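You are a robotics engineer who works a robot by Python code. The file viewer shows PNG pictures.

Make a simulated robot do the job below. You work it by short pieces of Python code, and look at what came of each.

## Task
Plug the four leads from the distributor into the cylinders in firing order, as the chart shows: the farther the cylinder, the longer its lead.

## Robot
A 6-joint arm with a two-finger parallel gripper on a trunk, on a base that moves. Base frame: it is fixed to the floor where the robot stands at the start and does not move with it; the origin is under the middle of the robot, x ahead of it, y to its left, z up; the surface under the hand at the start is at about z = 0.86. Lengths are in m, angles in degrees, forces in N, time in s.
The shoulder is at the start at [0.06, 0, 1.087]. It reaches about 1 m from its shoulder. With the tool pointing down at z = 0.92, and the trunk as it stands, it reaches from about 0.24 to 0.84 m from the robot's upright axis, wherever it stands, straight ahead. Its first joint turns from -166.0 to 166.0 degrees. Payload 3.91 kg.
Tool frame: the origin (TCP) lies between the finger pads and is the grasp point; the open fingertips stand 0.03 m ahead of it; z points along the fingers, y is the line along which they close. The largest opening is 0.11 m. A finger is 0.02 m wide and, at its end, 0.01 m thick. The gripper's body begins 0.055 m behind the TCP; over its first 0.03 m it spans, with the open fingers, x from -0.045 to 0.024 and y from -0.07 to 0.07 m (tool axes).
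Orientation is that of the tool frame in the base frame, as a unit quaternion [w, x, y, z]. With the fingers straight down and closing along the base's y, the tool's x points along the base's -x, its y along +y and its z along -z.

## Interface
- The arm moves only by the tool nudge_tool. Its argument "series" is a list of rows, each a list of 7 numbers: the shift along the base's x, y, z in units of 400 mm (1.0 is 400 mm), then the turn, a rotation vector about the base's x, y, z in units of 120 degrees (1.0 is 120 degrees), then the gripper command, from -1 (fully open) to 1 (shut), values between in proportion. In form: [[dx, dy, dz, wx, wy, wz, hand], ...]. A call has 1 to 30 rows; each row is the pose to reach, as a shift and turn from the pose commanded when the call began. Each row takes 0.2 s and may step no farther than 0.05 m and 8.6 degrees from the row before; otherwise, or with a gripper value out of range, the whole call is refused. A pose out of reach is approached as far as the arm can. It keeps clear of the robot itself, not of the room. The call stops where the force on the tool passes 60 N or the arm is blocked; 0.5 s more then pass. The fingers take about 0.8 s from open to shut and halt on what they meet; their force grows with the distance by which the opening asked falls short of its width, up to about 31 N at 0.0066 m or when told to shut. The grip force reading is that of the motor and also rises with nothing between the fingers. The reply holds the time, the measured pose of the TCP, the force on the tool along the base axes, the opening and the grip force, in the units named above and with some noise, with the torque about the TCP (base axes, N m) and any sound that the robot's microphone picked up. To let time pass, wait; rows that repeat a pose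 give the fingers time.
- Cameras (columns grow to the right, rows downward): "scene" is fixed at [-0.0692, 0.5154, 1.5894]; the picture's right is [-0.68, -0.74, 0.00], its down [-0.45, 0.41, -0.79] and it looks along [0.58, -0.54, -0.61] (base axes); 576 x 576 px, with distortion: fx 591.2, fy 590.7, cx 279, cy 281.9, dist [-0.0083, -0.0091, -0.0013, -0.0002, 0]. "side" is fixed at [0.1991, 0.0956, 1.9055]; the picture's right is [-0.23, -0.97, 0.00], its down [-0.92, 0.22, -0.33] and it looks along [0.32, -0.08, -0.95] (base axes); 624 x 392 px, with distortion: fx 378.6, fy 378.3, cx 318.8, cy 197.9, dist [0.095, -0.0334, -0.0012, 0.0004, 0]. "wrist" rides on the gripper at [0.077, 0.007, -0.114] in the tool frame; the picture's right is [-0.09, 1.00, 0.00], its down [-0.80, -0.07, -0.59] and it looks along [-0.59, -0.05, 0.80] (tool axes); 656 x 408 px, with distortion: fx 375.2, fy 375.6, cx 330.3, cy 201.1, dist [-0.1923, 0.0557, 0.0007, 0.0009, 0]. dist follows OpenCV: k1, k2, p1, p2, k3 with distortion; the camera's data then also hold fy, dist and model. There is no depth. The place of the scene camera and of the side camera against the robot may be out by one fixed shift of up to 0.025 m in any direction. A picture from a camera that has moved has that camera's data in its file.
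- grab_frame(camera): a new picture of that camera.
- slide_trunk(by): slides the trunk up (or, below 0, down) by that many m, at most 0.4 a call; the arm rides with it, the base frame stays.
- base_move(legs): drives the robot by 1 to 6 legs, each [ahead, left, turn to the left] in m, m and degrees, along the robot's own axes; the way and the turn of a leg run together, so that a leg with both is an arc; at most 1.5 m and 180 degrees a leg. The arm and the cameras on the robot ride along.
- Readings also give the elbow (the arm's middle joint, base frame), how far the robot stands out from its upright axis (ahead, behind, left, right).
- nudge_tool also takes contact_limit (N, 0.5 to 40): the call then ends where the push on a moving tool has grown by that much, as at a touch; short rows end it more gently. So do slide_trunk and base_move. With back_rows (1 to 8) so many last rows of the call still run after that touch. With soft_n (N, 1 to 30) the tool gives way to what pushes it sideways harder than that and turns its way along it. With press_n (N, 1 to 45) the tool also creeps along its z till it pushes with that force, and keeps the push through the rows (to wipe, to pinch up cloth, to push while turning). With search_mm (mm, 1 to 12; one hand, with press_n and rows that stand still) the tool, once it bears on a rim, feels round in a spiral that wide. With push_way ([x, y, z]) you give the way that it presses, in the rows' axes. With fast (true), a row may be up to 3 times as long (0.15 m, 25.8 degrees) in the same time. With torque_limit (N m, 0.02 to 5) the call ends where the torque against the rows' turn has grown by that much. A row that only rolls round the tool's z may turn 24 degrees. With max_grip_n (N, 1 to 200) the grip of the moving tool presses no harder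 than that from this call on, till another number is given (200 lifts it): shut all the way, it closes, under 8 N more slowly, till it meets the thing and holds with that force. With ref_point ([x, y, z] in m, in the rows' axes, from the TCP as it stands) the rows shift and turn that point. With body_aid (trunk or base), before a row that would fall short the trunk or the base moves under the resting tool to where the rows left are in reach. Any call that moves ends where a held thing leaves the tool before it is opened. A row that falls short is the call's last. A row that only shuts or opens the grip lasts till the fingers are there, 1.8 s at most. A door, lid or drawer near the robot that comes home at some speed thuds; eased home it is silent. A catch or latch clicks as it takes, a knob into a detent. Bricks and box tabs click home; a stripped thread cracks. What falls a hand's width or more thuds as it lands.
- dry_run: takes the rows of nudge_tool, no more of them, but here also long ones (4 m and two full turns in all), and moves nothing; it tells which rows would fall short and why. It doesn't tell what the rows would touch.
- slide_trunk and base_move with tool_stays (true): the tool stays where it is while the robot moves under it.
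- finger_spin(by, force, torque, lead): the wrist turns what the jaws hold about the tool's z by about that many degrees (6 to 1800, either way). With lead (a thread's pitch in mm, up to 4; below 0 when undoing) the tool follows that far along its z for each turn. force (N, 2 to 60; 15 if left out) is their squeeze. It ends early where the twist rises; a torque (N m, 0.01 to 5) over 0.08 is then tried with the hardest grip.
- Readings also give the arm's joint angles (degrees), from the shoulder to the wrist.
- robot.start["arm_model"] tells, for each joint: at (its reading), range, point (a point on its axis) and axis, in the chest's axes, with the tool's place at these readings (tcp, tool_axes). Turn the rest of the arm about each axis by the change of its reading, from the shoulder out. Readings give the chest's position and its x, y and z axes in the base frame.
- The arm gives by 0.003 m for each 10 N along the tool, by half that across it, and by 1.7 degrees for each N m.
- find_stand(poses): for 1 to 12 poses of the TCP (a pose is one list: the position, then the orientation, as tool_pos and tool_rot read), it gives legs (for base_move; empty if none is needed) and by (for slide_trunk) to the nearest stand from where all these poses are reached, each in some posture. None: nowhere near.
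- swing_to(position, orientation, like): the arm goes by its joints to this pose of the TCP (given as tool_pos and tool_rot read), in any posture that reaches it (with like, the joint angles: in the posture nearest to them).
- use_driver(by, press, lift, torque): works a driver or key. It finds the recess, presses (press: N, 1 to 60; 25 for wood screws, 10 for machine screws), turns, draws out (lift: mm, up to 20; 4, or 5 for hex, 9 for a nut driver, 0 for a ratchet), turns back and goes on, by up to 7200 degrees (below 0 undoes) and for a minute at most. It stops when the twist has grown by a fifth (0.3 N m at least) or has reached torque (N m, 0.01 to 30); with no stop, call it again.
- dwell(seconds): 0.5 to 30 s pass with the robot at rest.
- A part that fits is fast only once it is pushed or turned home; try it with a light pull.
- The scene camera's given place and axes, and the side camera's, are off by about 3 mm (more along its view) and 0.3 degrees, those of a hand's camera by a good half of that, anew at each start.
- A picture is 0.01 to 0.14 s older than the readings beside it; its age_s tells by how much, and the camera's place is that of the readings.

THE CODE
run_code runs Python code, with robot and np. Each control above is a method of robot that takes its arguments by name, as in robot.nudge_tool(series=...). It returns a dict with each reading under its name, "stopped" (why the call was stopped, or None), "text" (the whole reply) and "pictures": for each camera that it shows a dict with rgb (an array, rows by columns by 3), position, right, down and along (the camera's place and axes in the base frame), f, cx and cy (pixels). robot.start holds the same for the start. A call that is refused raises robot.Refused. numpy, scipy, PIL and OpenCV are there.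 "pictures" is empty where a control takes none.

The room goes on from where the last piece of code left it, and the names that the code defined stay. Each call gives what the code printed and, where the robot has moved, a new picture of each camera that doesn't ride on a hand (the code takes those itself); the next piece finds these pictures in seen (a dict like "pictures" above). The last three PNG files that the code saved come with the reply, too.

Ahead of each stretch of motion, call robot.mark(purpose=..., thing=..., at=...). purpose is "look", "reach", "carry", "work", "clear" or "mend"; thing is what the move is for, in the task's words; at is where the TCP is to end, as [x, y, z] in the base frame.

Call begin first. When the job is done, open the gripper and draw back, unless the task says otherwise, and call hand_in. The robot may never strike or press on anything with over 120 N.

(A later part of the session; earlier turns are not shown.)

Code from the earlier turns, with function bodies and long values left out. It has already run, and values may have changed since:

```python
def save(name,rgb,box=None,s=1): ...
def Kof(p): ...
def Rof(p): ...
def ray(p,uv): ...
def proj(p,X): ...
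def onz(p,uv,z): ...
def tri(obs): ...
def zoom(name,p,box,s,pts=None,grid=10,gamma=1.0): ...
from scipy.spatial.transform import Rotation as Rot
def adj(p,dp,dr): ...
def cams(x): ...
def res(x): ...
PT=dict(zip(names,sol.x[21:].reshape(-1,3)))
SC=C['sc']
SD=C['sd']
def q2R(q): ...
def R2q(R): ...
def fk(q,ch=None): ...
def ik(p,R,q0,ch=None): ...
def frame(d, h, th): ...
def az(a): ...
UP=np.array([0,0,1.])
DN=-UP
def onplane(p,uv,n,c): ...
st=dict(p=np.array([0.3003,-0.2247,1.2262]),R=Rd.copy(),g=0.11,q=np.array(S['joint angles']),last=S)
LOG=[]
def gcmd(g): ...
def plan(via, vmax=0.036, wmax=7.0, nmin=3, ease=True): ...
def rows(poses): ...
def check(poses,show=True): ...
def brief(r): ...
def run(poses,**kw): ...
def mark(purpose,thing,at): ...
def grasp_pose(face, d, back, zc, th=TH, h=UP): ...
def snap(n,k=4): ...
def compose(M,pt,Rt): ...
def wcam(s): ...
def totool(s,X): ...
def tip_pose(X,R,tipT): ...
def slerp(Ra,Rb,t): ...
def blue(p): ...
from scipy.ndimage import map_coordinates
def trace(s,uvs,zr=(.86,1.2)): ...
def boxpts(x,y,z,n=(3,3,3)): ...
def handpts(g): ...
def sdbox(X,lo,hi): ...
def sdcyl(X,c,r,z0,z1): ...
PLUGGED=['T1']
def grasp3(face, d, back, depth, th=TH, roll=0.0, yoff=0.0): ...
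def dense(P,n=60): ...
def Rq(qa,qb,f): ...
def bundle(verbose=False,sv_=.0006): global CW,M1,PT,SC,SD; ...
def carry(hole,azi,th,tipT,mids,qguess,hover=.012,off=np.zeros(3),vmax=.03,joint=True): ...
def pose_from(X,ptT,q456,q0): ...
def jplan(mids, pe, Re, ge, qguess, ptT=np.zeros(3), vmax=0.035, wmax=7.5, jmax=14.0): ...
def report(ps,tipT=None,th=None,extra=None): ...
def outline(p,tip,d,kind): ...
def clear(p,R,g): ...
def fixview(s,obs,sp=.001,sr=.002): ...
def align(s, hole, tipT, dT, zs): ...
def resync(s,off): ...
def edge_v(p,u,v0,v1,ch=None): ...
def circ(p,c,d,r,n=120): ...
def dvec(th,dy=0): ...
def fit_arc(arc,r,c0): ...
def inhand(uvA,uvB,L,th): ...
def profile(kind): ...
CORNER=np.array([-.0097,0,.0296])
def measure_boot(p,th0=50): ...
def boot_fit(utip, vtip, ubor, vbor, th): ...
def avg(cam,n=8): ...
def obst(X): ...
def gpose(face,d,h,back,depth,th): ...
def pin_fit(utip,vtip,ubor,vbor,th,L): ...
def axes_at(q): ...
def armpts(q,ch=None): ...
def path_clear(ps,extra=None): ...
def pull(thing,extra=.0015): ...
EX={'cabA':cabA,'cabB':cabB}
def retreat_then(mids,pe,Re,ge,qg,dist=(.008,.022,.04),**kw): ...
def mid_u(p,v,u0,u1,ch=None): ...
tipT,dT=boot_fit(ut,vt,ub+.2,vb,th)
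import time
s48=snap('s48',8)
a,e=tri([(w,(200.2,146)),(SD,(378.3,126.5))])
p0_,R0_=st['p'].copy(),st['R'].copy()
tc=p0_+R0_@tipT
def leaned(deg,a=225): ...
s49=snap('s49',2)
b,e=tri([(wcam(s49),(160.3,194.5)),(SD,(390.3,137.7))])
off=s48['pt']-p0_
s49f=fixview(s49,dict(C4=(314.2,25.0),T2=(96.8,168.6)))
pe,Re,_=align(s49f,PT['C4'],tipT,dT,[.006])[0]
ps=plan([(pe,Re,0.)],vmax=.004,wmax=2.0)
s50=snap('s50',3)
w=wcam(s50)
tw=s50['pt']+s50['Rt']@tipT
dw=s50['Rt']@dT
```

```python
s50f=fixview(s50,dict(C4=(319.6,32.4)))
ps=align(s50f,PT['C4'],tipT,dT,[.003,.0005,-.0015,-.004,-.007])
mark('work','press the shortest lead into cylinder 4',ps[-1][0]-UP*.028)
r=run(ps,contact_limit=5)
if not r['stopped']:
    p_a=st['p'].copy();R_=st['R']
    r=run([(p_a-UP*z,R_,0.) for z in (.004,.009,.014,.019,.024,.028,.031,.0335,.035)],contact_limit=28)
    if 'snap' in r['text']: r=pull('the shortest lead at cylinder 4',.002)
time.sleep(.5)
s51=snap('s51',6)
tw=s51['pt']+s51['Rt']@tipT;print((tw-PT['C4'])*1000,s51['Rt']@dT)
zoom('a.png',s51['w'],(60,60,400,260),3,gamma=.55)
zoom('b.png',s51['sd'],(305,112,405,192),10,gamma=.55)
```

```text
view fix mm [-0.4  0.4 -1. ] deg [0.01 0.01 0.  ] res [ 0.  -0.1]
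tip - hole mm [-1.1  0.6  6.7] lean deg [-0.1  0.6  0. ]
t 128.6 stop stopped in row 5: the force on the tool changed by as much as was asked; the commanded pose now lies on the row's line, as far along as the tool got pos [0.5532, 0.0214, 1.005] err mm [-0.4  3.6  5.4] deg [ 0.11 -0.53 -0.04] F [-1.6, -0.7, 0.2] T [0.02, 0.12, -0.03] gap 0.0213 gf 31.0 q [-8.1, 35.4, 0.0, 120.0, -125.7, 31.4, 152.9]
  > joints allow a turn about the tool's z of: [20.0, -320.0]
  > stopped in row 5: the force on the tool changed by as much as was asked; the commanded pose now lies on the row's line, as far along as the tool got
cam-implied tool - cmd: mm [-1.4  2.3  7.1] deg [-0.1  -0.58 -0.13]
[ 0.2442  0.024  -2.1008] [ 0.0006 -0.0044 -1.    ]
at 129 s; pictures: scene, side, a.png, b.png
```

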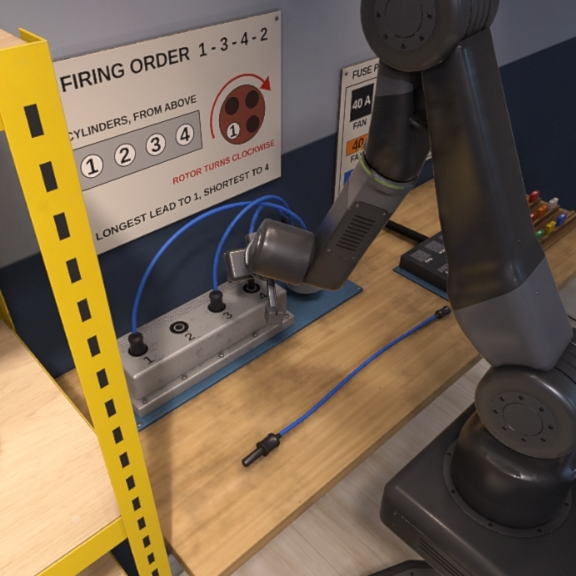

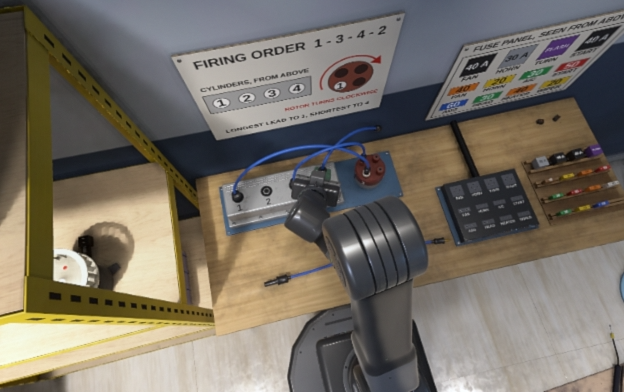

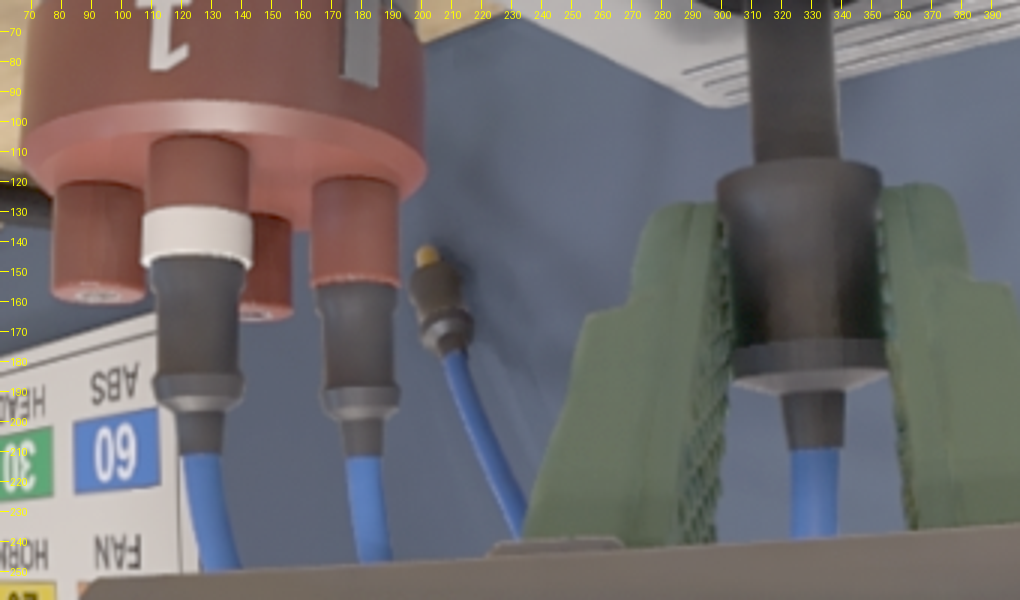

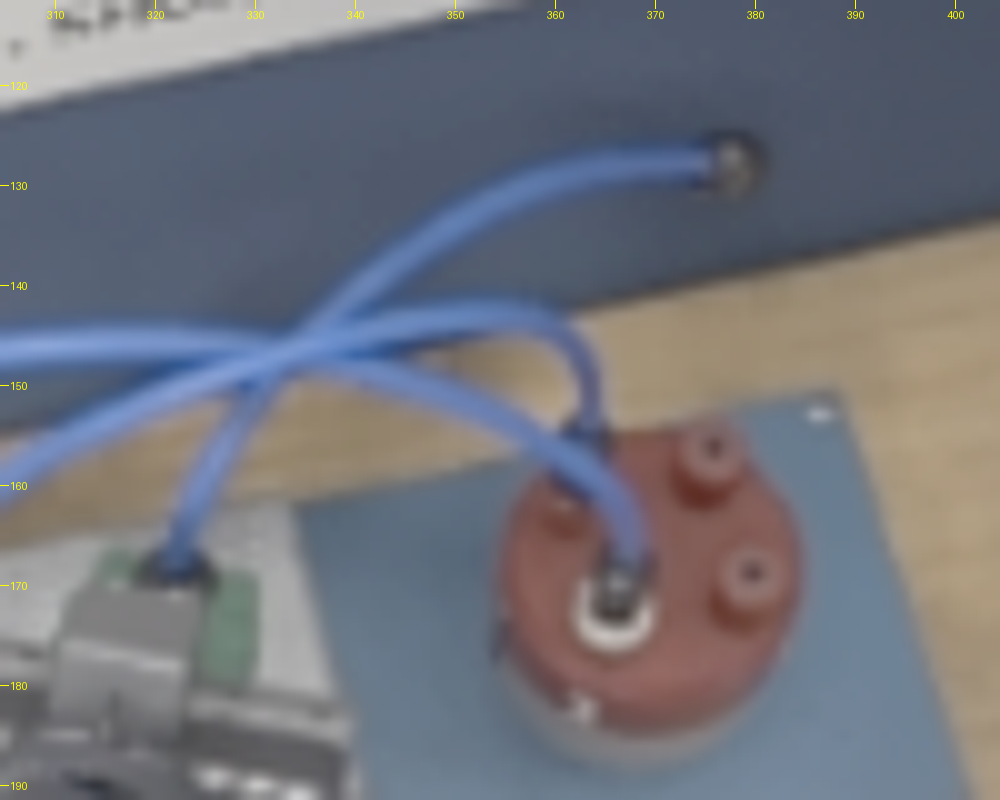

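```python
zoom('a.png',s51['w'],(275,10,370,85),11,gamma=.5,pts=proj(wcam(s51),[PT['C4']]))
```

```text
at 129 s; pictures: a.png
```

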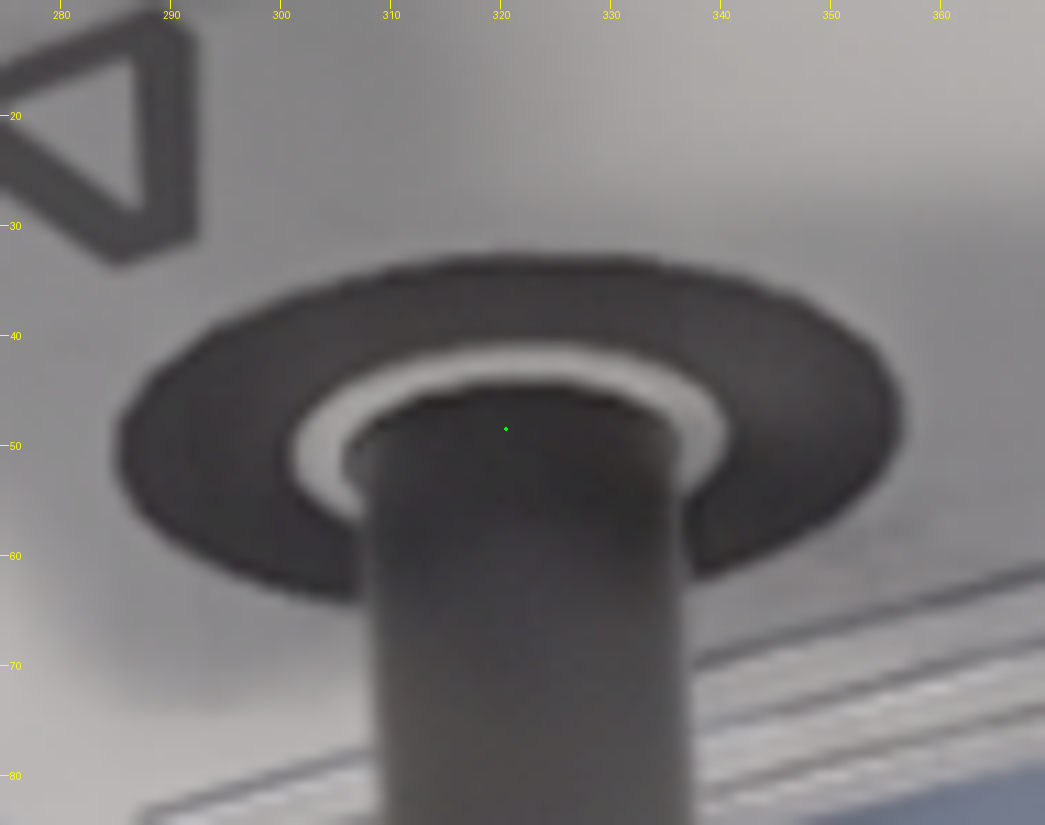

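```python
st['p']=st['p']+UP*.004
p_a=st['p']+np.array([-.0006,-.0004,0]);R_=st['R']
r=run([(p_a-UP*z,R_,0.) for z in (.0005,.003,.007,.012,.017,.022,.027,.031,.0345,.037,.039)],contact_limit=26)
if 'snap' in r['text']: r=pull('the shortest lead at cylinder 4',.002)
time.sleep(.5)
s51=snap('s51',6)
tw=s51['pt']+s51['Rt']@tipT;print((tw-PT['C4'])*1000,s51['Rt']@dT)
zoom('a.png',s51['w'],(60,60,400,260),3,gamma=.55)
zoom('b.png',s51['sd'],(305,112,405,192),10,gamma=.55)
```

```text
t 131.1 stop None pos [0.5531, 0.0202, 0.9733] err mm [0.1 2.8 8.7] deg [-0.11 -1.27 -0.18] F [-3.4, 1.4, 18.7] T [-0.06, -0.09, 0.0] gap 0.0213 gf 30.9 q [-7.1, 40.7, 0.0, 119.9, -133.5, 34.9, 161.1]
  > joints allow a turn about the tool's z of: [10.0, -330.0]
  > heard: snap
t 131.8 stop None pos [0.5535, 0.0201, 0.9736] err mm [0.5 2.7 0.4] deg [ 0.13 -0.64 -0.13] F [-3.3, 0.7, -1.8] T [0.0, -0.04, -0.01] gap 0.0213 gf 30.5 q [-7.1, 40.2, 0.0, 119.9, -132.7, 34.1, 160.2]
  > joints allow a turn about the tool's z of: [10.0, -330.0]
cam-implied tool - cmd: mm [-2.6  1.7  1.3] deg [ 0.05 -0.56 -0.18]
[ -1.654   -0.7817 -34.4562] [ 0.0002 -0.0017 -1.    ]
at 132 s; pictures: scene, side, a.png, b.png
```

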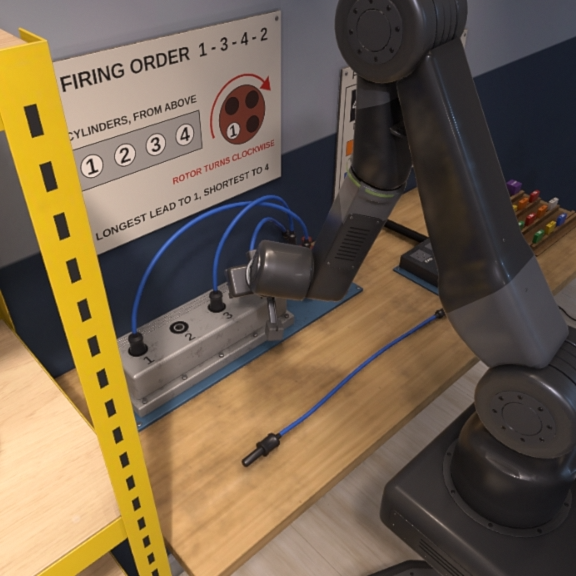

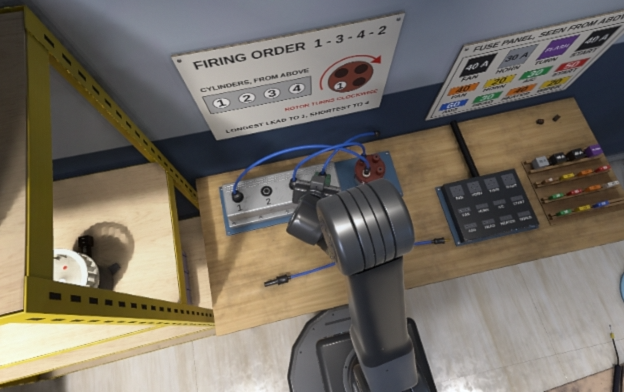

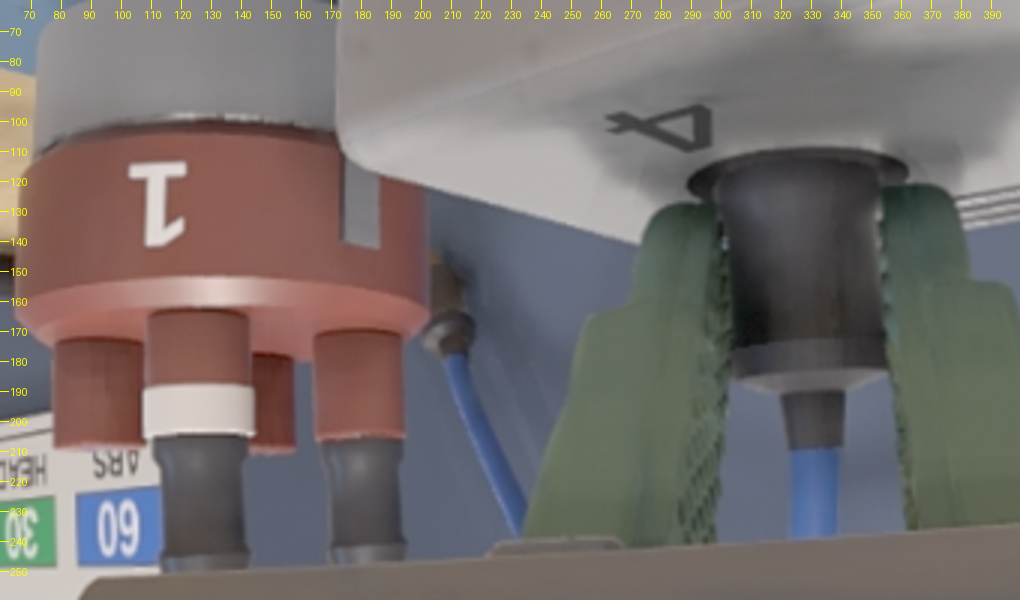

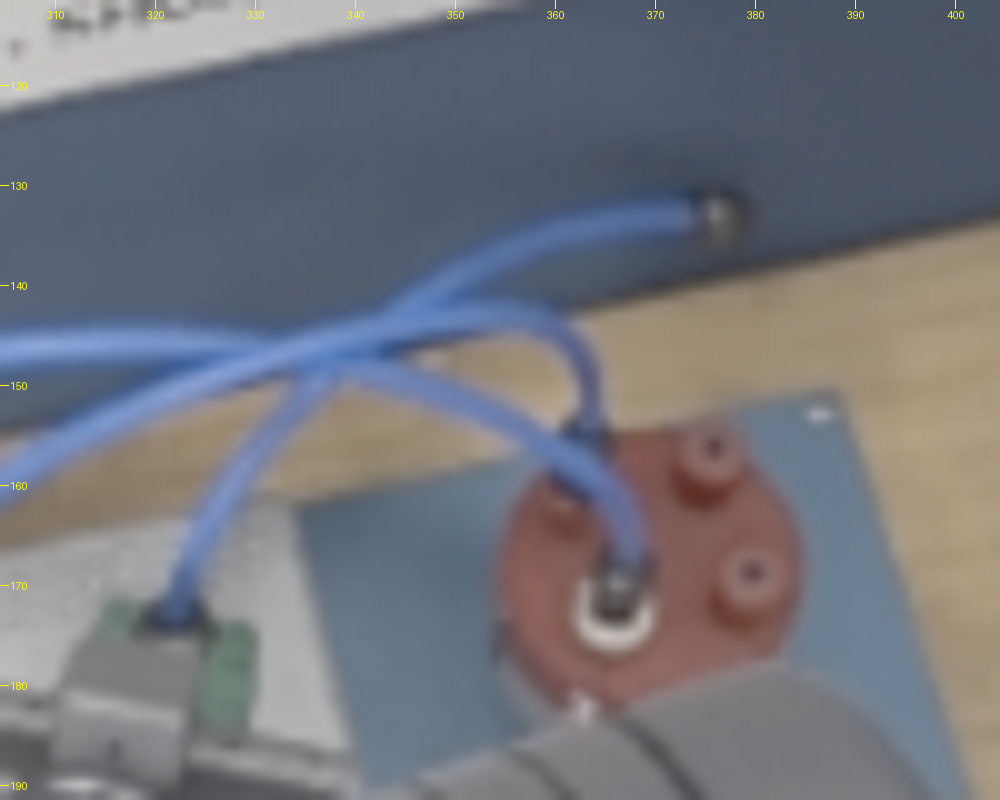

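```python
s60=snap('s60',4)
print(s60.keys() if hasattr(s60,'keys') else type(s60))
```

```text
cam-implied tool - cmd: mm [-2.6  1.7  1.3] deg [ 0.05 -0.56 -0.18]
dict_keys(['w', 'sc', 'sd', 'r', 'p', 'R', 'Rt', 'pt'])
at 132 s; pictures: none, as the robot has not moved
```

```python
zoom('a.png',s60['w'],(0,0,656,408),2,grid=50)
zoom('b.png',s60['sc'],(0,0,576,576),2,grid=50)
zoom('c.png',s60['sd'],(160,40,520,392),3,grid=20)
```

```text
at 132 s; pictures: a.png, b.png, c.png
```

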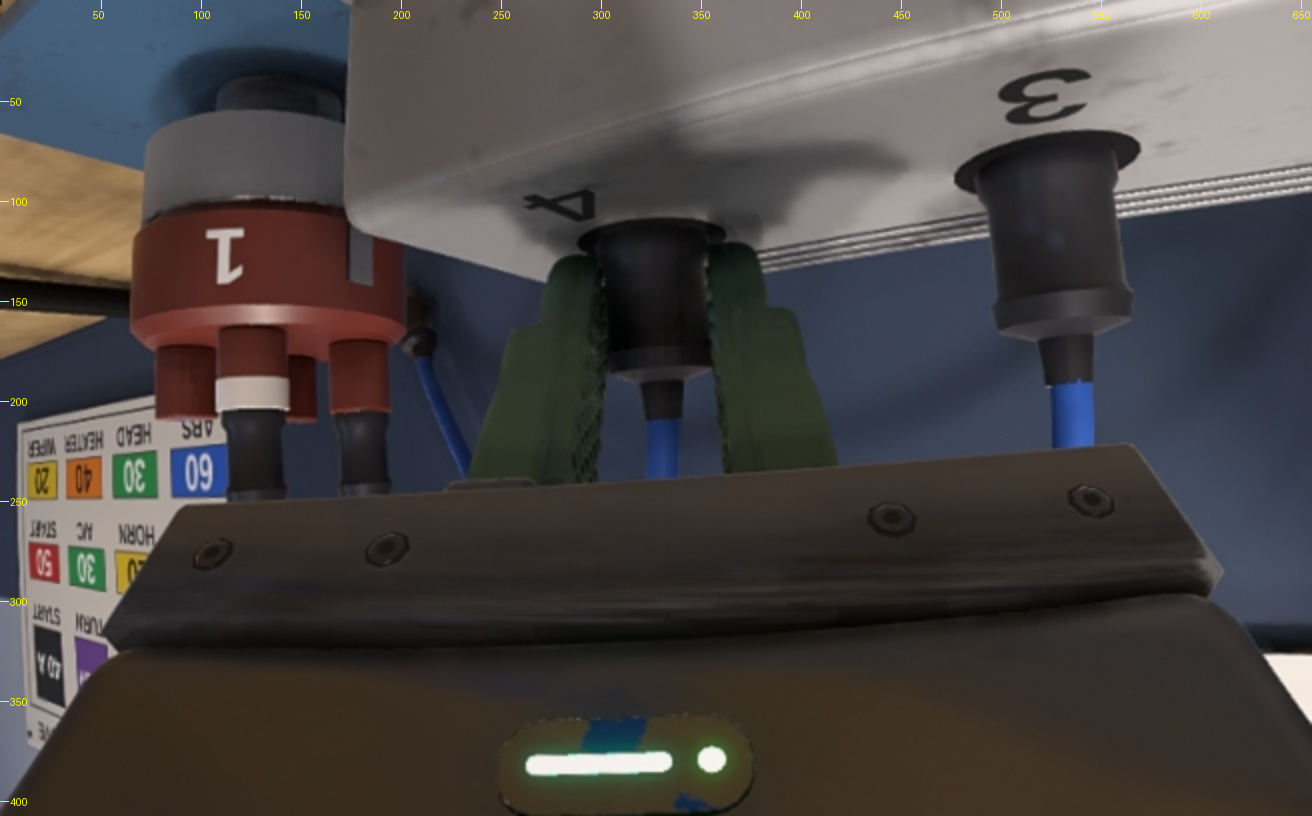

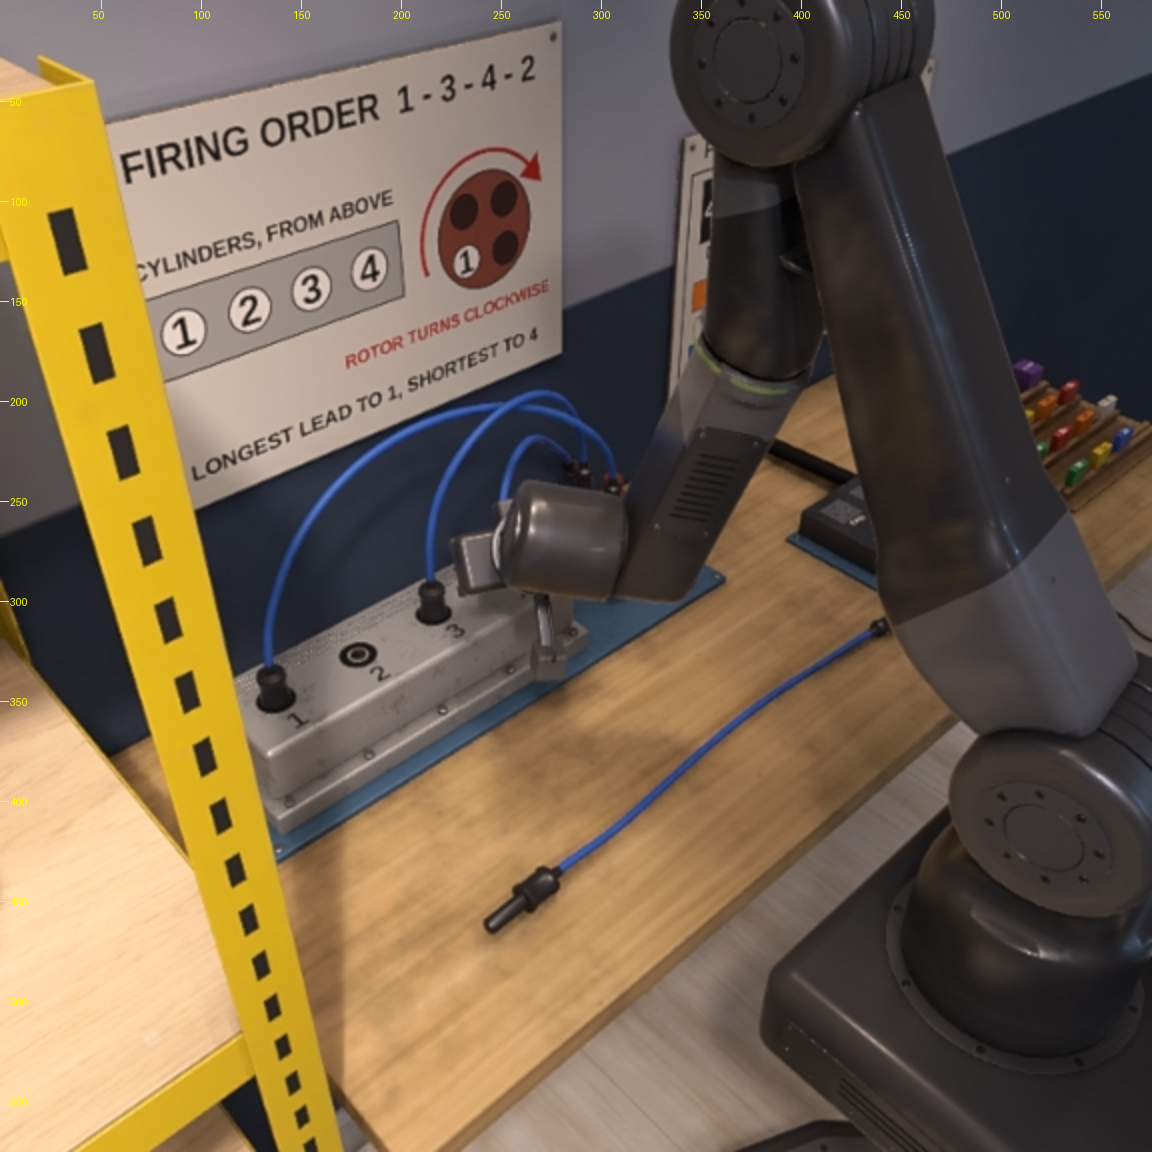

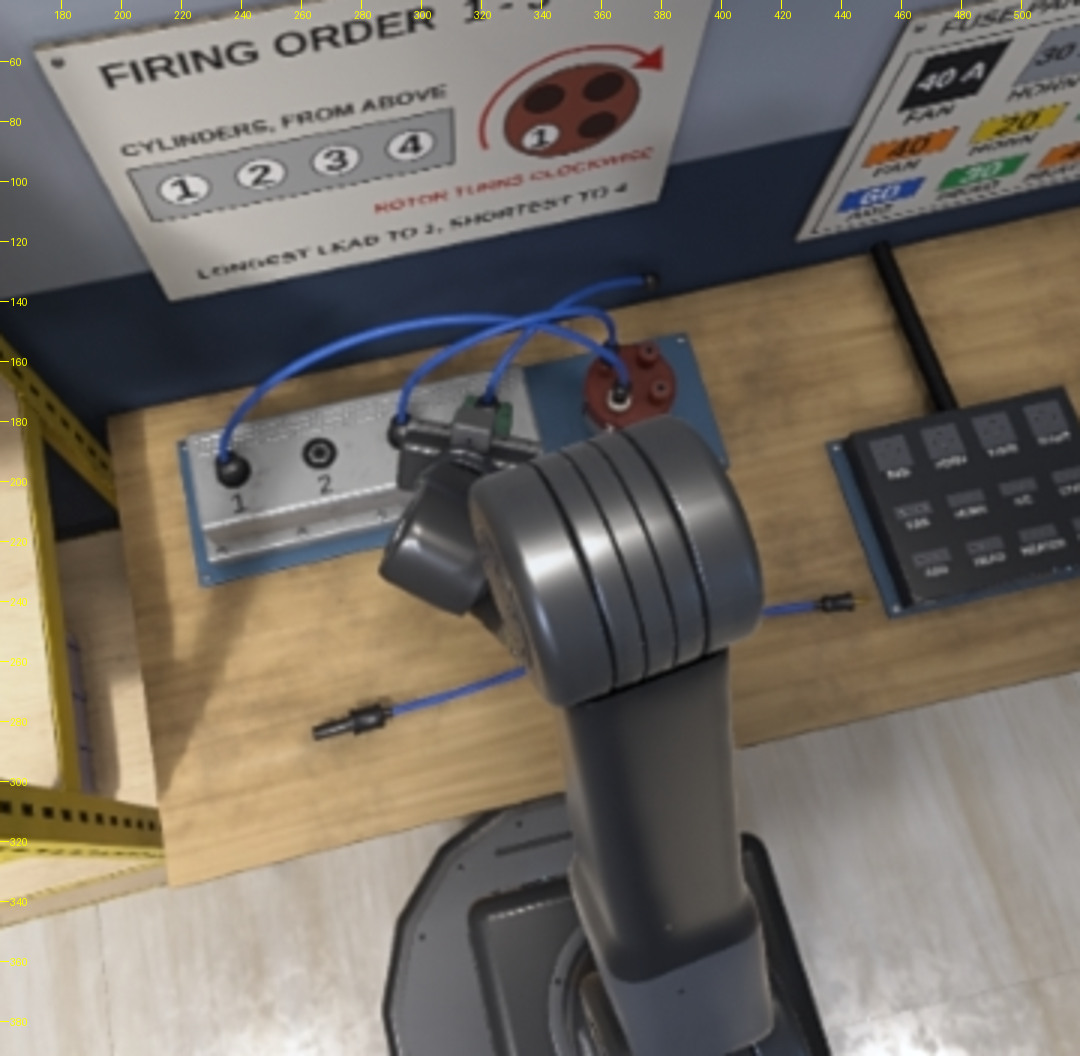

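```python
tip=PT['Cbt'];b=PT['Cb'];d=(tip-b);d/=np.linalg.norm(d)
zoom('a.png',s60['sc'],(230,420,300,480),12,pts=outline(SC,tip,d,'b'),grid=5,gamma=.7)
zoom('b.png',s60['sd'],(255,262,305,297),16,pts=outline(SD,tip,d,'b'),grid=5,gamma=.7)
for i,l in enumerate(LOG[-22:]): print(len(LOG)-22+i,l[0].round(4),l[2]['joint angles'],l[2]['finger_gap'],l[2]['time'])
```

```text
35 [ 0.5007 -0.0497  1.0015] [-3.8, 35.5, 0.0, 127.2, -123.9, 42.0, 145.3] 0.0181 86.2
36 [ 0.5256 -0.065   1.0025] [-0.7, 36.5, 0.0, 123.4, -124.6, 39.5, 142.4] 0.0174 87.9
37 [ 0.5256 -0.065   1.0025] [-0.5, 36.4, 0.0, 123.5, -125.1, 39.3, 143.0] 0.0065 89.1
38 [ 0.4596 -0.045   0.997 ] [-4.4, 33.9, 0.0, 133.3, -127.3, 44.5, 150.9] 0.0065 91.1
39 [ 0.4596 -0.045   0.997 ] [-4.4, 34.0, 0.0, 133.2, -127.2, 44.5, 150.8] 0.0306 92.3
40 [ 0.433  -0.1497  0.9501] [17.7, 34.6, 0.0, 104.7, 16.1, 37.7, -82.2] 0.0347 97.2
41 [ 0.4452 -0.1362  0.9076] [16.1, 41.1, 0.0, 103.3, 19.9, 33.7, -89.8] 0.0307 98.5
42 [ 0.4452 -0.1362  0.9076] [16.1, 41.1, 0.0, 103.2, 20.0, 33.8, -89.8] 0.0157 99.3
43 [ 0.5836 -0.1207  1.0276] [23.5, 48.1, 0.0, 67.8, 45.5, 83.5, -119.9] 0.0153 102.3
44 [ 0.5846 -0.1204  1.0155] [23.3, 49.4, 0.0, 67.5, 45.3, 83.1, -119.9] 0.0153 103.7
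45 [ 0.5842 -0.1204  0.9975] [23.6, 50.9, 0.0, 67.5, 45.8, 82.4, -121.3] 0.0153 105.3
46 [ 0.5842 -0.1204  1.0037] [23.4, 50.7, 0.0, 67.7, 45.4, 82.2, -120.9] 0.0153 106.0
47 [ 0.5842 -0.1204  1.0027] [23.4, 50.7, 0.0, 67.6, 45.3, 82.2, -120.9] 0.0213 106.9
48 [0.2755 0.1968 0.9391] [-19.7, 32.7, 0.0, 124.4, 80.8, 37.5, 37.2] 0.0392 113.6
49 [0.2757 0.204  0.887 ] [-17.3, 45.9, 0.0, 123.5, 95.1, 37.9, 16.5] 0.0348 115.7
50 [0.2757 0.204  0.8891] [-17.2, 45.9, 0.0, 123.6, 95.2, 38.0, 16.3] 0.0213 116.2
51 [0.5519 0.0199 1.0164] [-8.2, 33.6, 0.0, 120.0, -124.0, 30.0, 151.0] 0.0213 121.1
52 [0.5434 0.0114 1.0141] [-2.4, 33.1, 0.0, 121.7, -145.0, 30.1, 172.0] 0.0213 123.2
53 [0.5519 0.0183 1.0131] [-8.1, 34.0, 0.0, 120.3, -125.1, 30.9, 152.4] 0.0213 126.1
54 [0.5536 0.0178 0.9996] [-8.1, 35.4, 0.0, 120.0, -125.7, 31.4, 152.9] 0.0213 128.6
55 [0.553  0.0174 0.9646] [-7.1, 40.7, 0.0, 119.9, -133.5, 34.9, 161.1] 0.0213 131.1
56 [0.553  0.0174 0.9732] [-7.1, 40.2, 0.0, 119.9, -132.7, 34.1, 160.2] 0.0213 131.8
at 132 s; pictures: a.png, b.png
```

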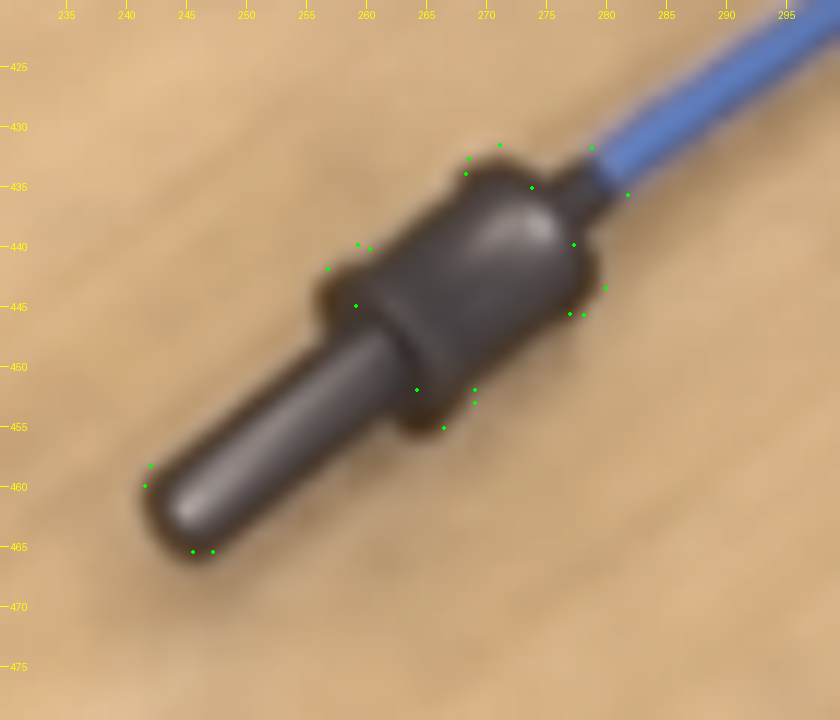

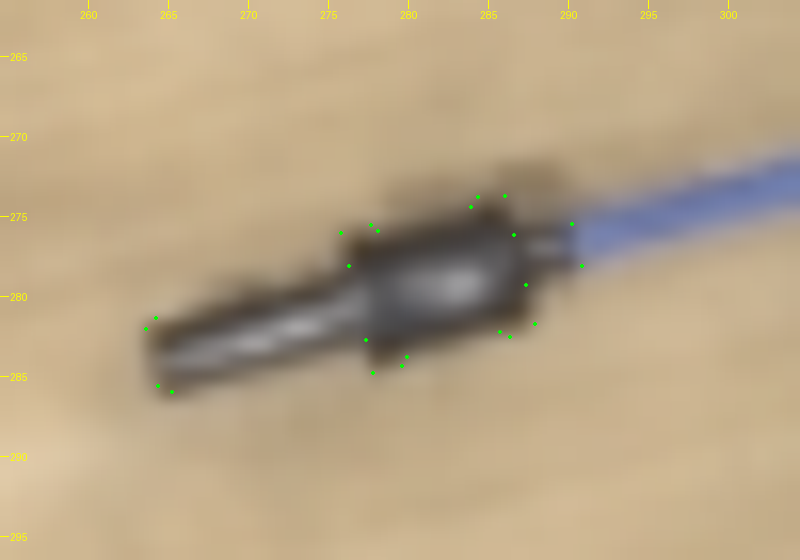

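```python
zoom('a.png',s60['sc'],(240,190,320,260),12,grid=5,gamma=.6)
zoom('b.png',s60['sd'],(315,120,395,185),12,grid=5,gamma=.6)
zoom('c.png',s60['w'],(170,125,260,250),8,grid=5,gamma=.55)
```

```text
at 132 s; pictures: a.png, b.png, c.png
```

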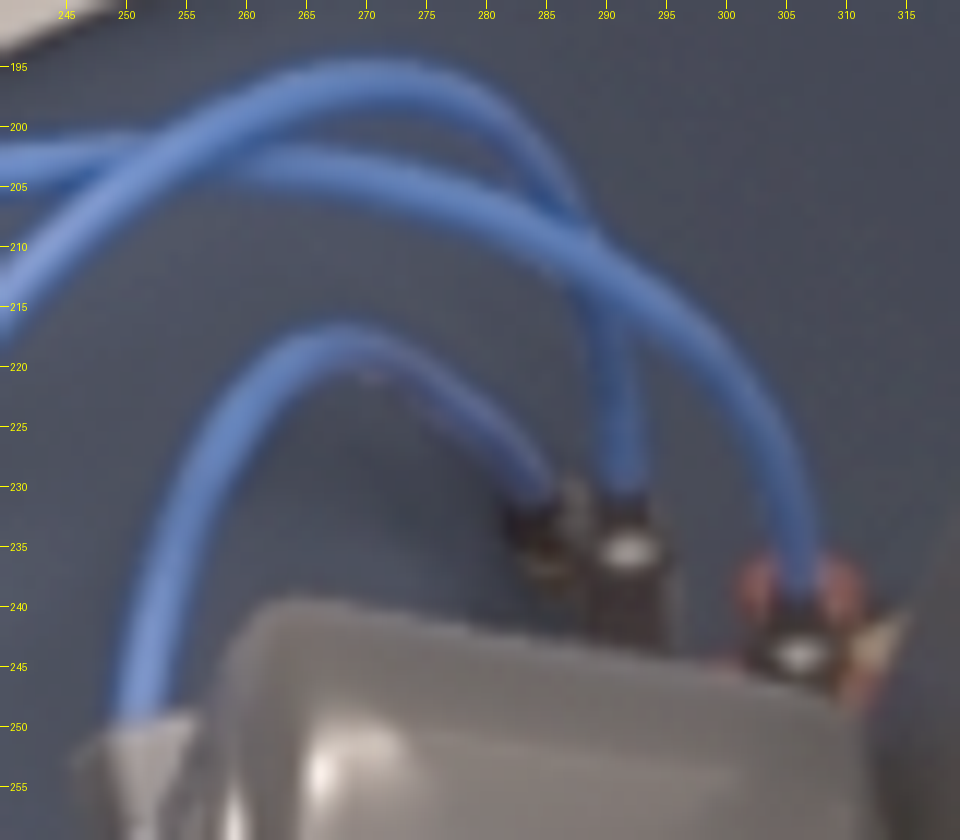

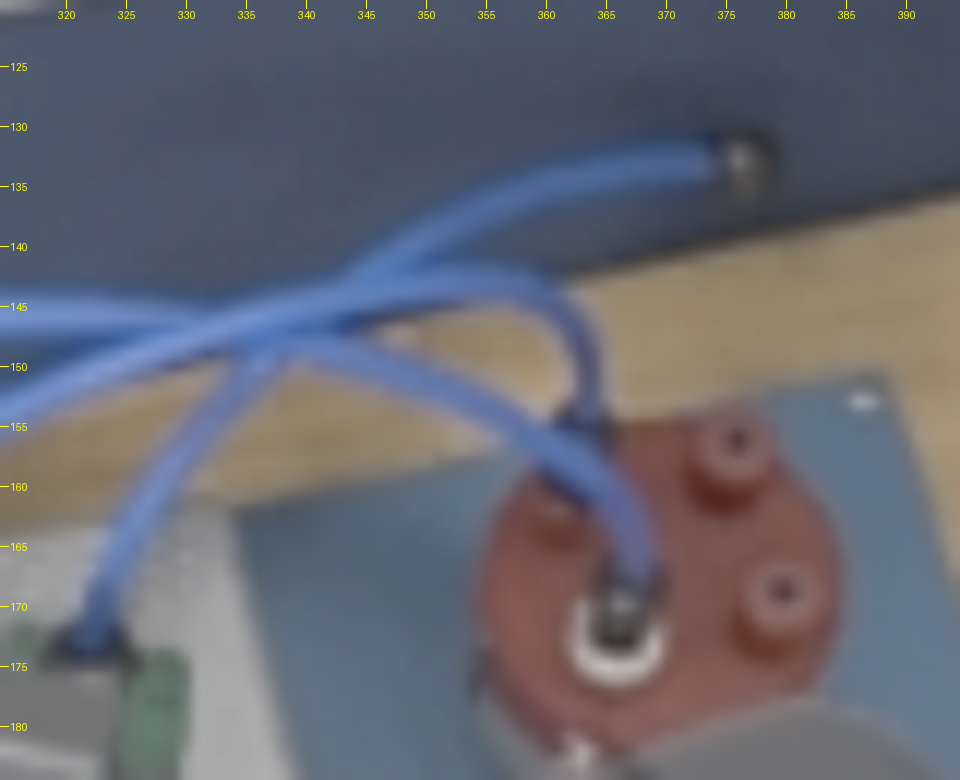

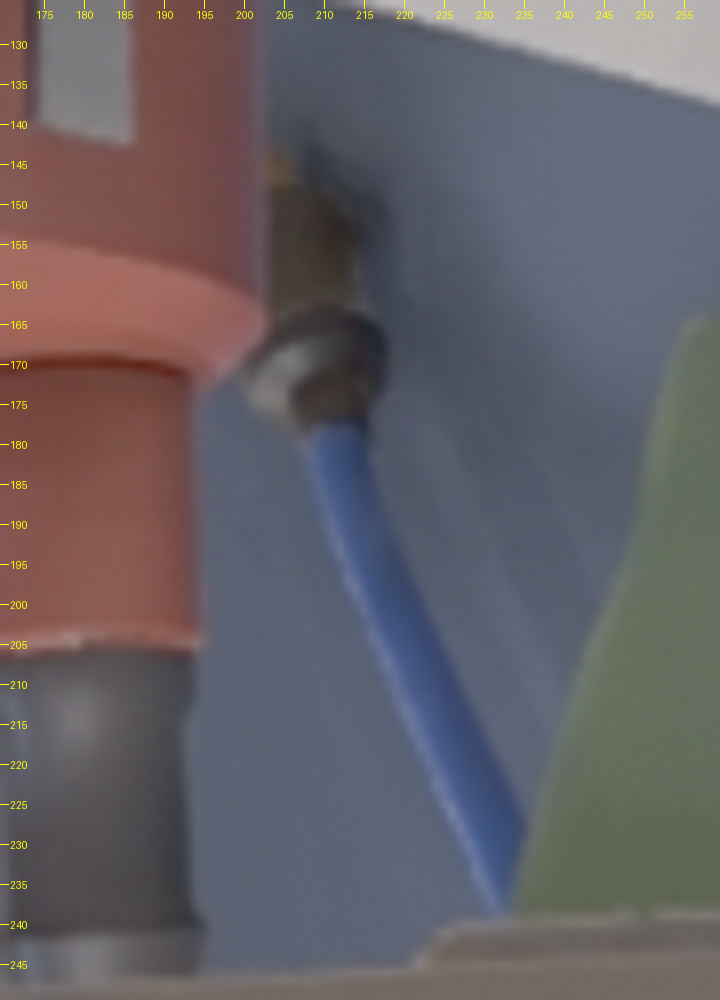

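```python
W=wcam(s60)
print('check T3 top',proj(W,PT['T3']),'C3',proj(W,PT['C3']),'T1',proj(W,PT['T1']))
Xb,res=tri([(W,(211.3,178.5)),(SC,(284,231.5)),(SD,(373.3,133))]);print(Xb,res)
Xc,res=tri([(W,(209,169)),(SC,(285.3,235)),(SD,(376,133.3))]);print(Xc,res)
trace(s60,[(252,243),(254,234),(257.5,226),(262,220.3),(268,217.8),(273,219.8),(277,223),(281,227.3),(283,230)],(.9,1.12))
# wrist rays against the side picture
B=blue(s60['sd'])
for uv in [(211.5,181),(213.5,190),(217.3,200),(221.5,210),(226,220),(231,230),(234,237)]:
    o,dd=ray(W,uv);ts=np.arange(.2,.4,.001);X=o+ts[:,None]*dd;q=proj(SD,X);v=map_coordinates(B,[q[:,1],q[:,0]],order=1)
    pk=[i for i in range(3,len(v)-3) if v[i]>28 and v[i]==v[max(0,i-8):i+9].max()]
    print(uv,[(X[i].round(4).tolist(),proj(SC,X[i])[0].round(1).tolist()) for i in pk])
```

```text
check T3 top [[181.9735 205.761 ]] C3 [[525.0614  82.5298]] T1 [[128.6476 204.1105]]
[ 0.6705 -0.1647  0.94  ] [array([ 0.8, -1. ]), array([ 0.2, -0.8]), array([-0. ,  0.4])]
[ 0.6744 -0.1733  0.9282] [array([-0.6, -2.6]), array([ 0.6, -1.8]), array([-0.8,  0.3])]
(252, 243) [[0.633, -0.048, 0.981], [0.579, -0.003, 1.028]]
(254, 234) [[0.619, -0.042, 1.01], [0.569, -0.0, 1.052]]
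(257.5, 226) [[0.608, -0.041, 1.033], [0.547, 0.011, 1.083]]
(262, 220.3) [[0.611, -0.054, 1.038], [0.597, -0.042, 1.049], [0.527, 0.018, 1.106]]
(268, 217.8) [[0.611, -0.068, 1.037], [0.589, -0.049, 1.055]]
(273, 219.8) [[0.645, -0.111, 1.0], [0.613, -0.083, 1.026], [0.586, -0.059, 1.048]]
(277, 223) [[0.655, -0.13, 0.98], [0.617, -0.096, 1.012], [0.584, -0.066, 1.039]]
(281, 227.3) [[0.666, -0.151, 0.956], [0.616, -0.105, 0.999], [0.585, -0.077, 1.025]]
(283, 230) [[0.669, -0.16, 0.944], [0.615, -0.11, 0.991], [0.586, -0.082, 1.017]]
(211.5, 181) [([0.6081, -0.1006, 0.9555], [282.0, 249.0]), ([0.6273, -0.1207, 0.9516], [282.8, 242.6]), ([0.6671, -0.1621, 0.9438], [284.4, 230.2])]
(213.5, 190) [([0.606, -0.0968, 0.962], [281.3, 247.4]), ([0.6274, -0.1189, 0.9585], [282.1, 240.0]), ([0.6648, -0.1575, 0.9524], [283.5, 227.9])]
(217.3, 200) [([0.606, -0.0936, 0.9689], [280.0, 245.0]), ([0.6277, -0.1156, 0.9662], [280.8, 237.3]), ([0.6626, -0.151, 0.9619], [281.9, 225.5])]
(221.5, 210) [([0.6052, -0.0894, 0.9758], [278.7, 243.0]), ([0.6279, -0.1119, 0.9738], [279.3, 234.6]), ([0.659, -0.1429, 0.9712], [280.1, 223.7])]
(226, 220) [([0.6044, -0.085, 0.9824], [277.2, 241.1]), ([0.6273, -0.1073, 0.9813], [277.7, 232.3]), ([0.6538, -0.1331, 0.9801], [278.3, 222.6])]
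(231, 230) [([0.605, -0.0816, 0.9889], [275.6, 238.7]), ([0.6261, -0.1016, 0.9887], [276.0, 230.4]), ([0.6507, -0.125, 0.9884], [276.3, 221.1])]
(234, 237) [([0.604, -0.0783, 0.9934], [274.7, 237.6]), ([0.6259, -0.0989, 0.9937], [275.0, 228.7]), ([0.6463, -0.118, 0.994], [275.2, 220.8])]
at 132 s; pictures: none, as the robot has not moved
```

```python
PLUGGED.append('C4') if 'C4' not in PLUGGED else None
DP=np.array([[.6705,-.1647,.940],[.6665,-.157,.951],[.663,-.150,.961],[.659,-.142,.971],[.654,-.132,.980],[.650,-.124,.988],[.645,-.113,.998],[.623,-.078,1.028],[.597,-.042,1.045],[.579,-.008,1.030],[.570,.008,1.003],[.568,.012,.983]])
sD=np.r_[0,np.cumsum(np.linalg.norm(np.diff(DP,axis=0),axis=1))];print(sD.round(3))
cf=np.polyfit(sD[:8],DP[:8],2)
def cabD(s): 
    t=-(2*cf[0]*s+cf[1]);return cf[0]*s*s+cf[1]*s+cf[2],t/np.linalg.norm(t)
print(cabD(0),cabD(.01),cabD(.03),CORNER)
print({k:(v.shape,v[::12].round(3)) for k,v in EX.items()})
WALL=.687
def hand_clear(p,R,g,extra):
    out={}
    for nm,H in zip('fb',handpts(g)):
        X=p+H@R.T;o=obst(X);o['wall']=np.where(X[:,2]>1.0,.682,WALL)-X[:,0]
        for k,c in extra.items(): o[k]=np.linalg.norm(X[:,None]-c[None],axis=2).min(1)-.0035
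        k=min(o,key=lambda k:o[k].min());out[nm]=(k,o[k].min())
    return out
for s_ in(.008,.014,.02,.028,.036):
    X,t=cabD(s_);best=[]
    for a in range(200,275,5):
        for th in range(25,95,5):
            p,R=gpose(X,t,az(a),0,.009,th);o=hand_clear(p,R,.016,EX)
            best.append((round(min(o['f'][1]+.003,o['b'][1])*1000,1),a,th,o['f'][0],round(o['f'][1]*1000,1),o['b'][0],round(o['b'][1]*1000,1)))
    best.sort(reverse=True);print(s_);[print('  ',b) for b in best[:6]]
```

```text
[0.    0.014 0.027 0.04  0.054 0.066 0.082 0.133 0.181 0.222 0.255 0.275]
(array([ 0.6703, -0.1652,  0.9403]), array([ 0.2501, -0.5728, -0.7806])) (array([ 0.6677, -0.1594,  0.9481]), array([ 0.2665, -0.5871, -0.7644])) (array([ 0.6621, -0.1474,  0.963 ]), array([ 0.2988, -0.6146, -0.73  ])) [-0.0097  0.      0.0296]
{'cabA': ((90, 3), array([[ 0.548, -0.105,  1.008],
       [ 0.555, -0.08 ,  1.068],
       [ 0.569, -0.028,  1.103],
       [ 0.582,  0.034,  1.121],
       [ 0.582,  0.098,  1.13 ],
       [ 0.579,  0.16 ,  1.111],
       [ 0.577,  0.207,  1.066],
       [ 0.571,  0.238,  1.009]])), 'cabB': ((70, 3), array([[ 0.586, -0.105,  1.008],
       [ 0.586, -0.09 ,  1.065],
       [ 0.581, -0.046,  1.103],
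       [ 0.572,  0.012,  1.112],
       [ 0.566,  0.061,  1.083],
       [ 0.569,  0.083,  1.026]]))}
0.008
   (np.float64(5.0), 245, 65, 'wall', np.float64(2.0), 'T4', np.float64(6.6))
   (np.float64(4.7), 240, 70, 'wall', np.float64(1.7), 'T4', np.float64(6.4))
   (np.float64(4.5), 250, 60, 'wall', np.float64(1.5), 'T4', np.float64(5.7))
   (np.float64(4.5), 250, 55, 'wall', np.float64(1.5), 'T4', np.float64(5.4))
   (np.float64(4.4), 250, 50, 'wall', np.float64(1.5), 'wall', np.float64(4.4))
   (np.float64(4.2), 250, 65, 'wall', np.float64(1.2), 'wall', np.float64(6.5))
0.014
   (np.float64(6.3), 250, 60, 'wall', np.float64(3.3), 'T4', np.float64(6.8))
   (np.float64(6.3), 250, 55, 'wall', np.float64(3.3), 'T4', np.float64(8.5))
   (np.float64(5.8), 250, 65, 'wall', np.float64(2.8), 'T4', np.float64(8.8))
   (np.float64(5.7), 245, 70, 'wall', np.float64(2.7), 'T4', np.float64(9.6))
   (np.float64(5.1), 240, 75, 'wall', np.float64(2.1), 'dist', np.float64(6.9))
   (np.float64(5.0), 240, 70, 'wall', np.float64(3.3), 'dist', np.float64(5.0))
0.02
   (np.float64(8.1), 250, 60, 'wall', np.float64(5.1), 'T4', np.float64(9.6))
   (np.float64(8.1), 250, 55, 'wall', np.float64(5.1), 'plugT3', np.float64(10.0))
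   (np.float64(7.5), 250, 65, 'wall', np.float64(4.5), 'T4', np.float64(9.1))
   (np.float64(7.3), 245, 70, 'wall', np.float64(4.3), 'T4', np.float64(7.8))
   (np.float64(6.5), 250, 70, 'wall', np.float64(3.5), 'wall', np.float64(10.1))
   (np.float64(6.2), 245, 75, 'wall', np.float64(3.2), 'dist', np.float64(11.7))
0.028
   (np.float64(10.6), 250, 60, 'wall', np.float64(7.6), 'T4', np.float64(13.3))
   (np.float64(10.1), 255, 55, 'wall', np.float64(7.2), 'wall', np.float64(10.1))
   (np.float64(9.9), 255, 60, 'wall', np.float64(6.9), 'wall', np.float64(10.0))
   (np.float64(9.8), 250, 65, 'wall', np.float64(6.8), 'T4', np.float64(12.1))
   (np.float64(9.6), 245, 60, 'wall', np.float64(7.9), 'T4', np.float64(9.6))
   (np.float64(8.8), 250, 70, 'wall', np.float64(5.8), 'T4', np.float64(11.7))
0.036
   (np.float64(13.2), 250, 60, 'wall', np.float64(10.2), 'plugT1', np.float64(13.4))
   (np.float64(12.3), 255, 60, 'wall', np.float64(9.3), 'wall', np.float64(14.3))
   (np.float64(12.3), 250, 65, 'wall', np.float64(9.3), 'T4', np.float64(14.9))
   (np.float64(11.3), 255, 65, 'wall', np.float64(8.3), 'wall', np.float64(12.4))
   (np.float64(11.2), 250, 70, 'wall', np.float64(8.2), 'T4', np.float64(14.4))
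   (np.float64(11.0), 245, 65, 'wall', np.float64(10.0), 'T4', np.float64(11.0))
at 132 s; pictures: none, as the robot has not moved
```

```python
X,t=cabD(.011);THD=57
pg,Rg=gpose(X,t,az(250),0,.009,THD)
print(pg,Rg.round(3),hand_clear(pg,Rg,.016,EX))
ch=np.array(st['last']['chest position'])
for q0 in([0,45,0,90,70,50,-120],[0,45,0,90,-110,-50,60]):
    q,c=ik(pg,Rg,np.array(q0,float),ch);A=armpts(q,ch);print(q.round(),round(c,4),'arm max x',A[:,0].max().round(3))
for nm,u in(('z',-Rg[:,2]),('zy',-Rg[:,2]+np.array([0,-.4,0])),('zy2',-Rg[:,2]+np.array([.15,-.4,.1]))):
    u=u/np.linalg.norm(u);print(nm,[(k,{a:(b[0],int(round(b[1]*1000))) for a,b in hand_clear(pg+u*k,Rg,.016,EX).items()}) for k in(.01,.02,.035,.05)])
# final pose at T4
for a in(235,245,255,262):
    p,R=gpose(PT['T4']+UP*(.0519-.0155+.011),DN,az(a),0,.009,THD);q,c=ik(p,R,np.array([20,45,0,70,50,80,-120.]),ch)
    print(a,q.round(),round(c,4),armpts(q,ch)[:,0].max().round(3),hand_clear(p,R,.016,EX))
```

```text
[ 0.6542 -0.17    0.9633] [[-0.061 -0.808  0.586]
 [-0.904  0.294  0.311]
 [-0.424 -0.511 -0.748]] {'f': ('wall', np.float64(0.002396383290193538)), 'b': ('T4', np.float64(0.006101879152108834))}
[  22.   49.    0.   76.   54.   39. -139.] 0.0 arm max x 0.626
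[  28.   51.    0.   92. -106.  -35.   10.] 0.0 arm max x 0.604
z [(0.01, {'f': ('wall', 8), 'b': ('wall', 13)}), (0.02, {'f': ('wall', 14), 'b': ('wall', 19)}), (0.035, {'f': ('wall', 23), 'b': ('wall', 28)}), (0.05, {'f': ('T4', 26), 'b': ('wall', 37)})]
zy [(0.01, {'f': ('wall', 7), 'b': ('wall', 13)}), (0.02, {'f': ('wall', 12), 'b': ('wall', 17)}), (0.035, {'f': ('wall', 20), 'b': ('wall', 25)}), (0.05, {'f': ('wall', 23), 'b': ('wall', 32)})]
zy2 [(0.01, {'f': ('wall', 6), 'b': ('wall', 11)}), (0.02, {'f': ('wall', 10), 'b': ('wall', 15)}), (0.035, {'f': ('wall', 15), 'b': ('wall', 20)}), (0.05, {'f': ('wall', 17), 'b': ('wall', 26)})]
235 [  33.   45.    0.   78.   62.   71. -118.] 0.0 0.567 {'f': ('cabB', np.float64(0.020329971117974154)), 'b': ('wall', np.float64(0.0721502397200472))}
245 [  32.   48.    0.   72.   58.   79. -119.] 0.0 0.595 {'f': ('cabB', np.float64(0.022629447525322057)), 'b': ('wall', np.float64(0.0605582463310671))}
255 [  31.   51.    0.   66.   54.   88. -121.] 0.0 0.625 {'f': ('cabB', np.float64(0.024949357641363388)), 'b': ('wall', np.float64(0.05004233401294256))}
262 [  30.   53.    0.   62.   51.   93. -123.] 0.0 0.647 {'f': ('cabB', np.float64(0.025936871617313863)), 'b': ('wall', np.float64(0.04349417636467112))}
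at 132 s; pictures: none, as the robot has not moved
```

```python
mark('clear','shortest lead, boot in cylinder 4',st['p'])
p=st['p']+UP*-.0006
r=run([(p,st['R'],0.),(p,st['R'],.034)])
s61=snap('s61',3)
zoom('a.png',s61['w'],(150,60,600,300),3,grid=20,gamma=.7)
```

```text
t 133.5 stop None pos [0.5542, 0.0189, 0.9759] err mm [1.2 1.5 3.3] deg [ 0.1  -0.53 -0.28] F [0.8, 0.0, 0.3] T [0.01, 0.02, 0.02] gap 0.0339 gf 0.0 q [-7.0, 40.1, 0.0, 119.7, -132.3, 33.8, 159.7]
  > joints allow a turn about the tool's z of: [10.0, -330.0]
cam-implied tool - cmd: mm [-1.1  2.7  2.6] deg [-0.01 -0.34 -0.06]
at 133 s; pictures: scene, side, a.png
```

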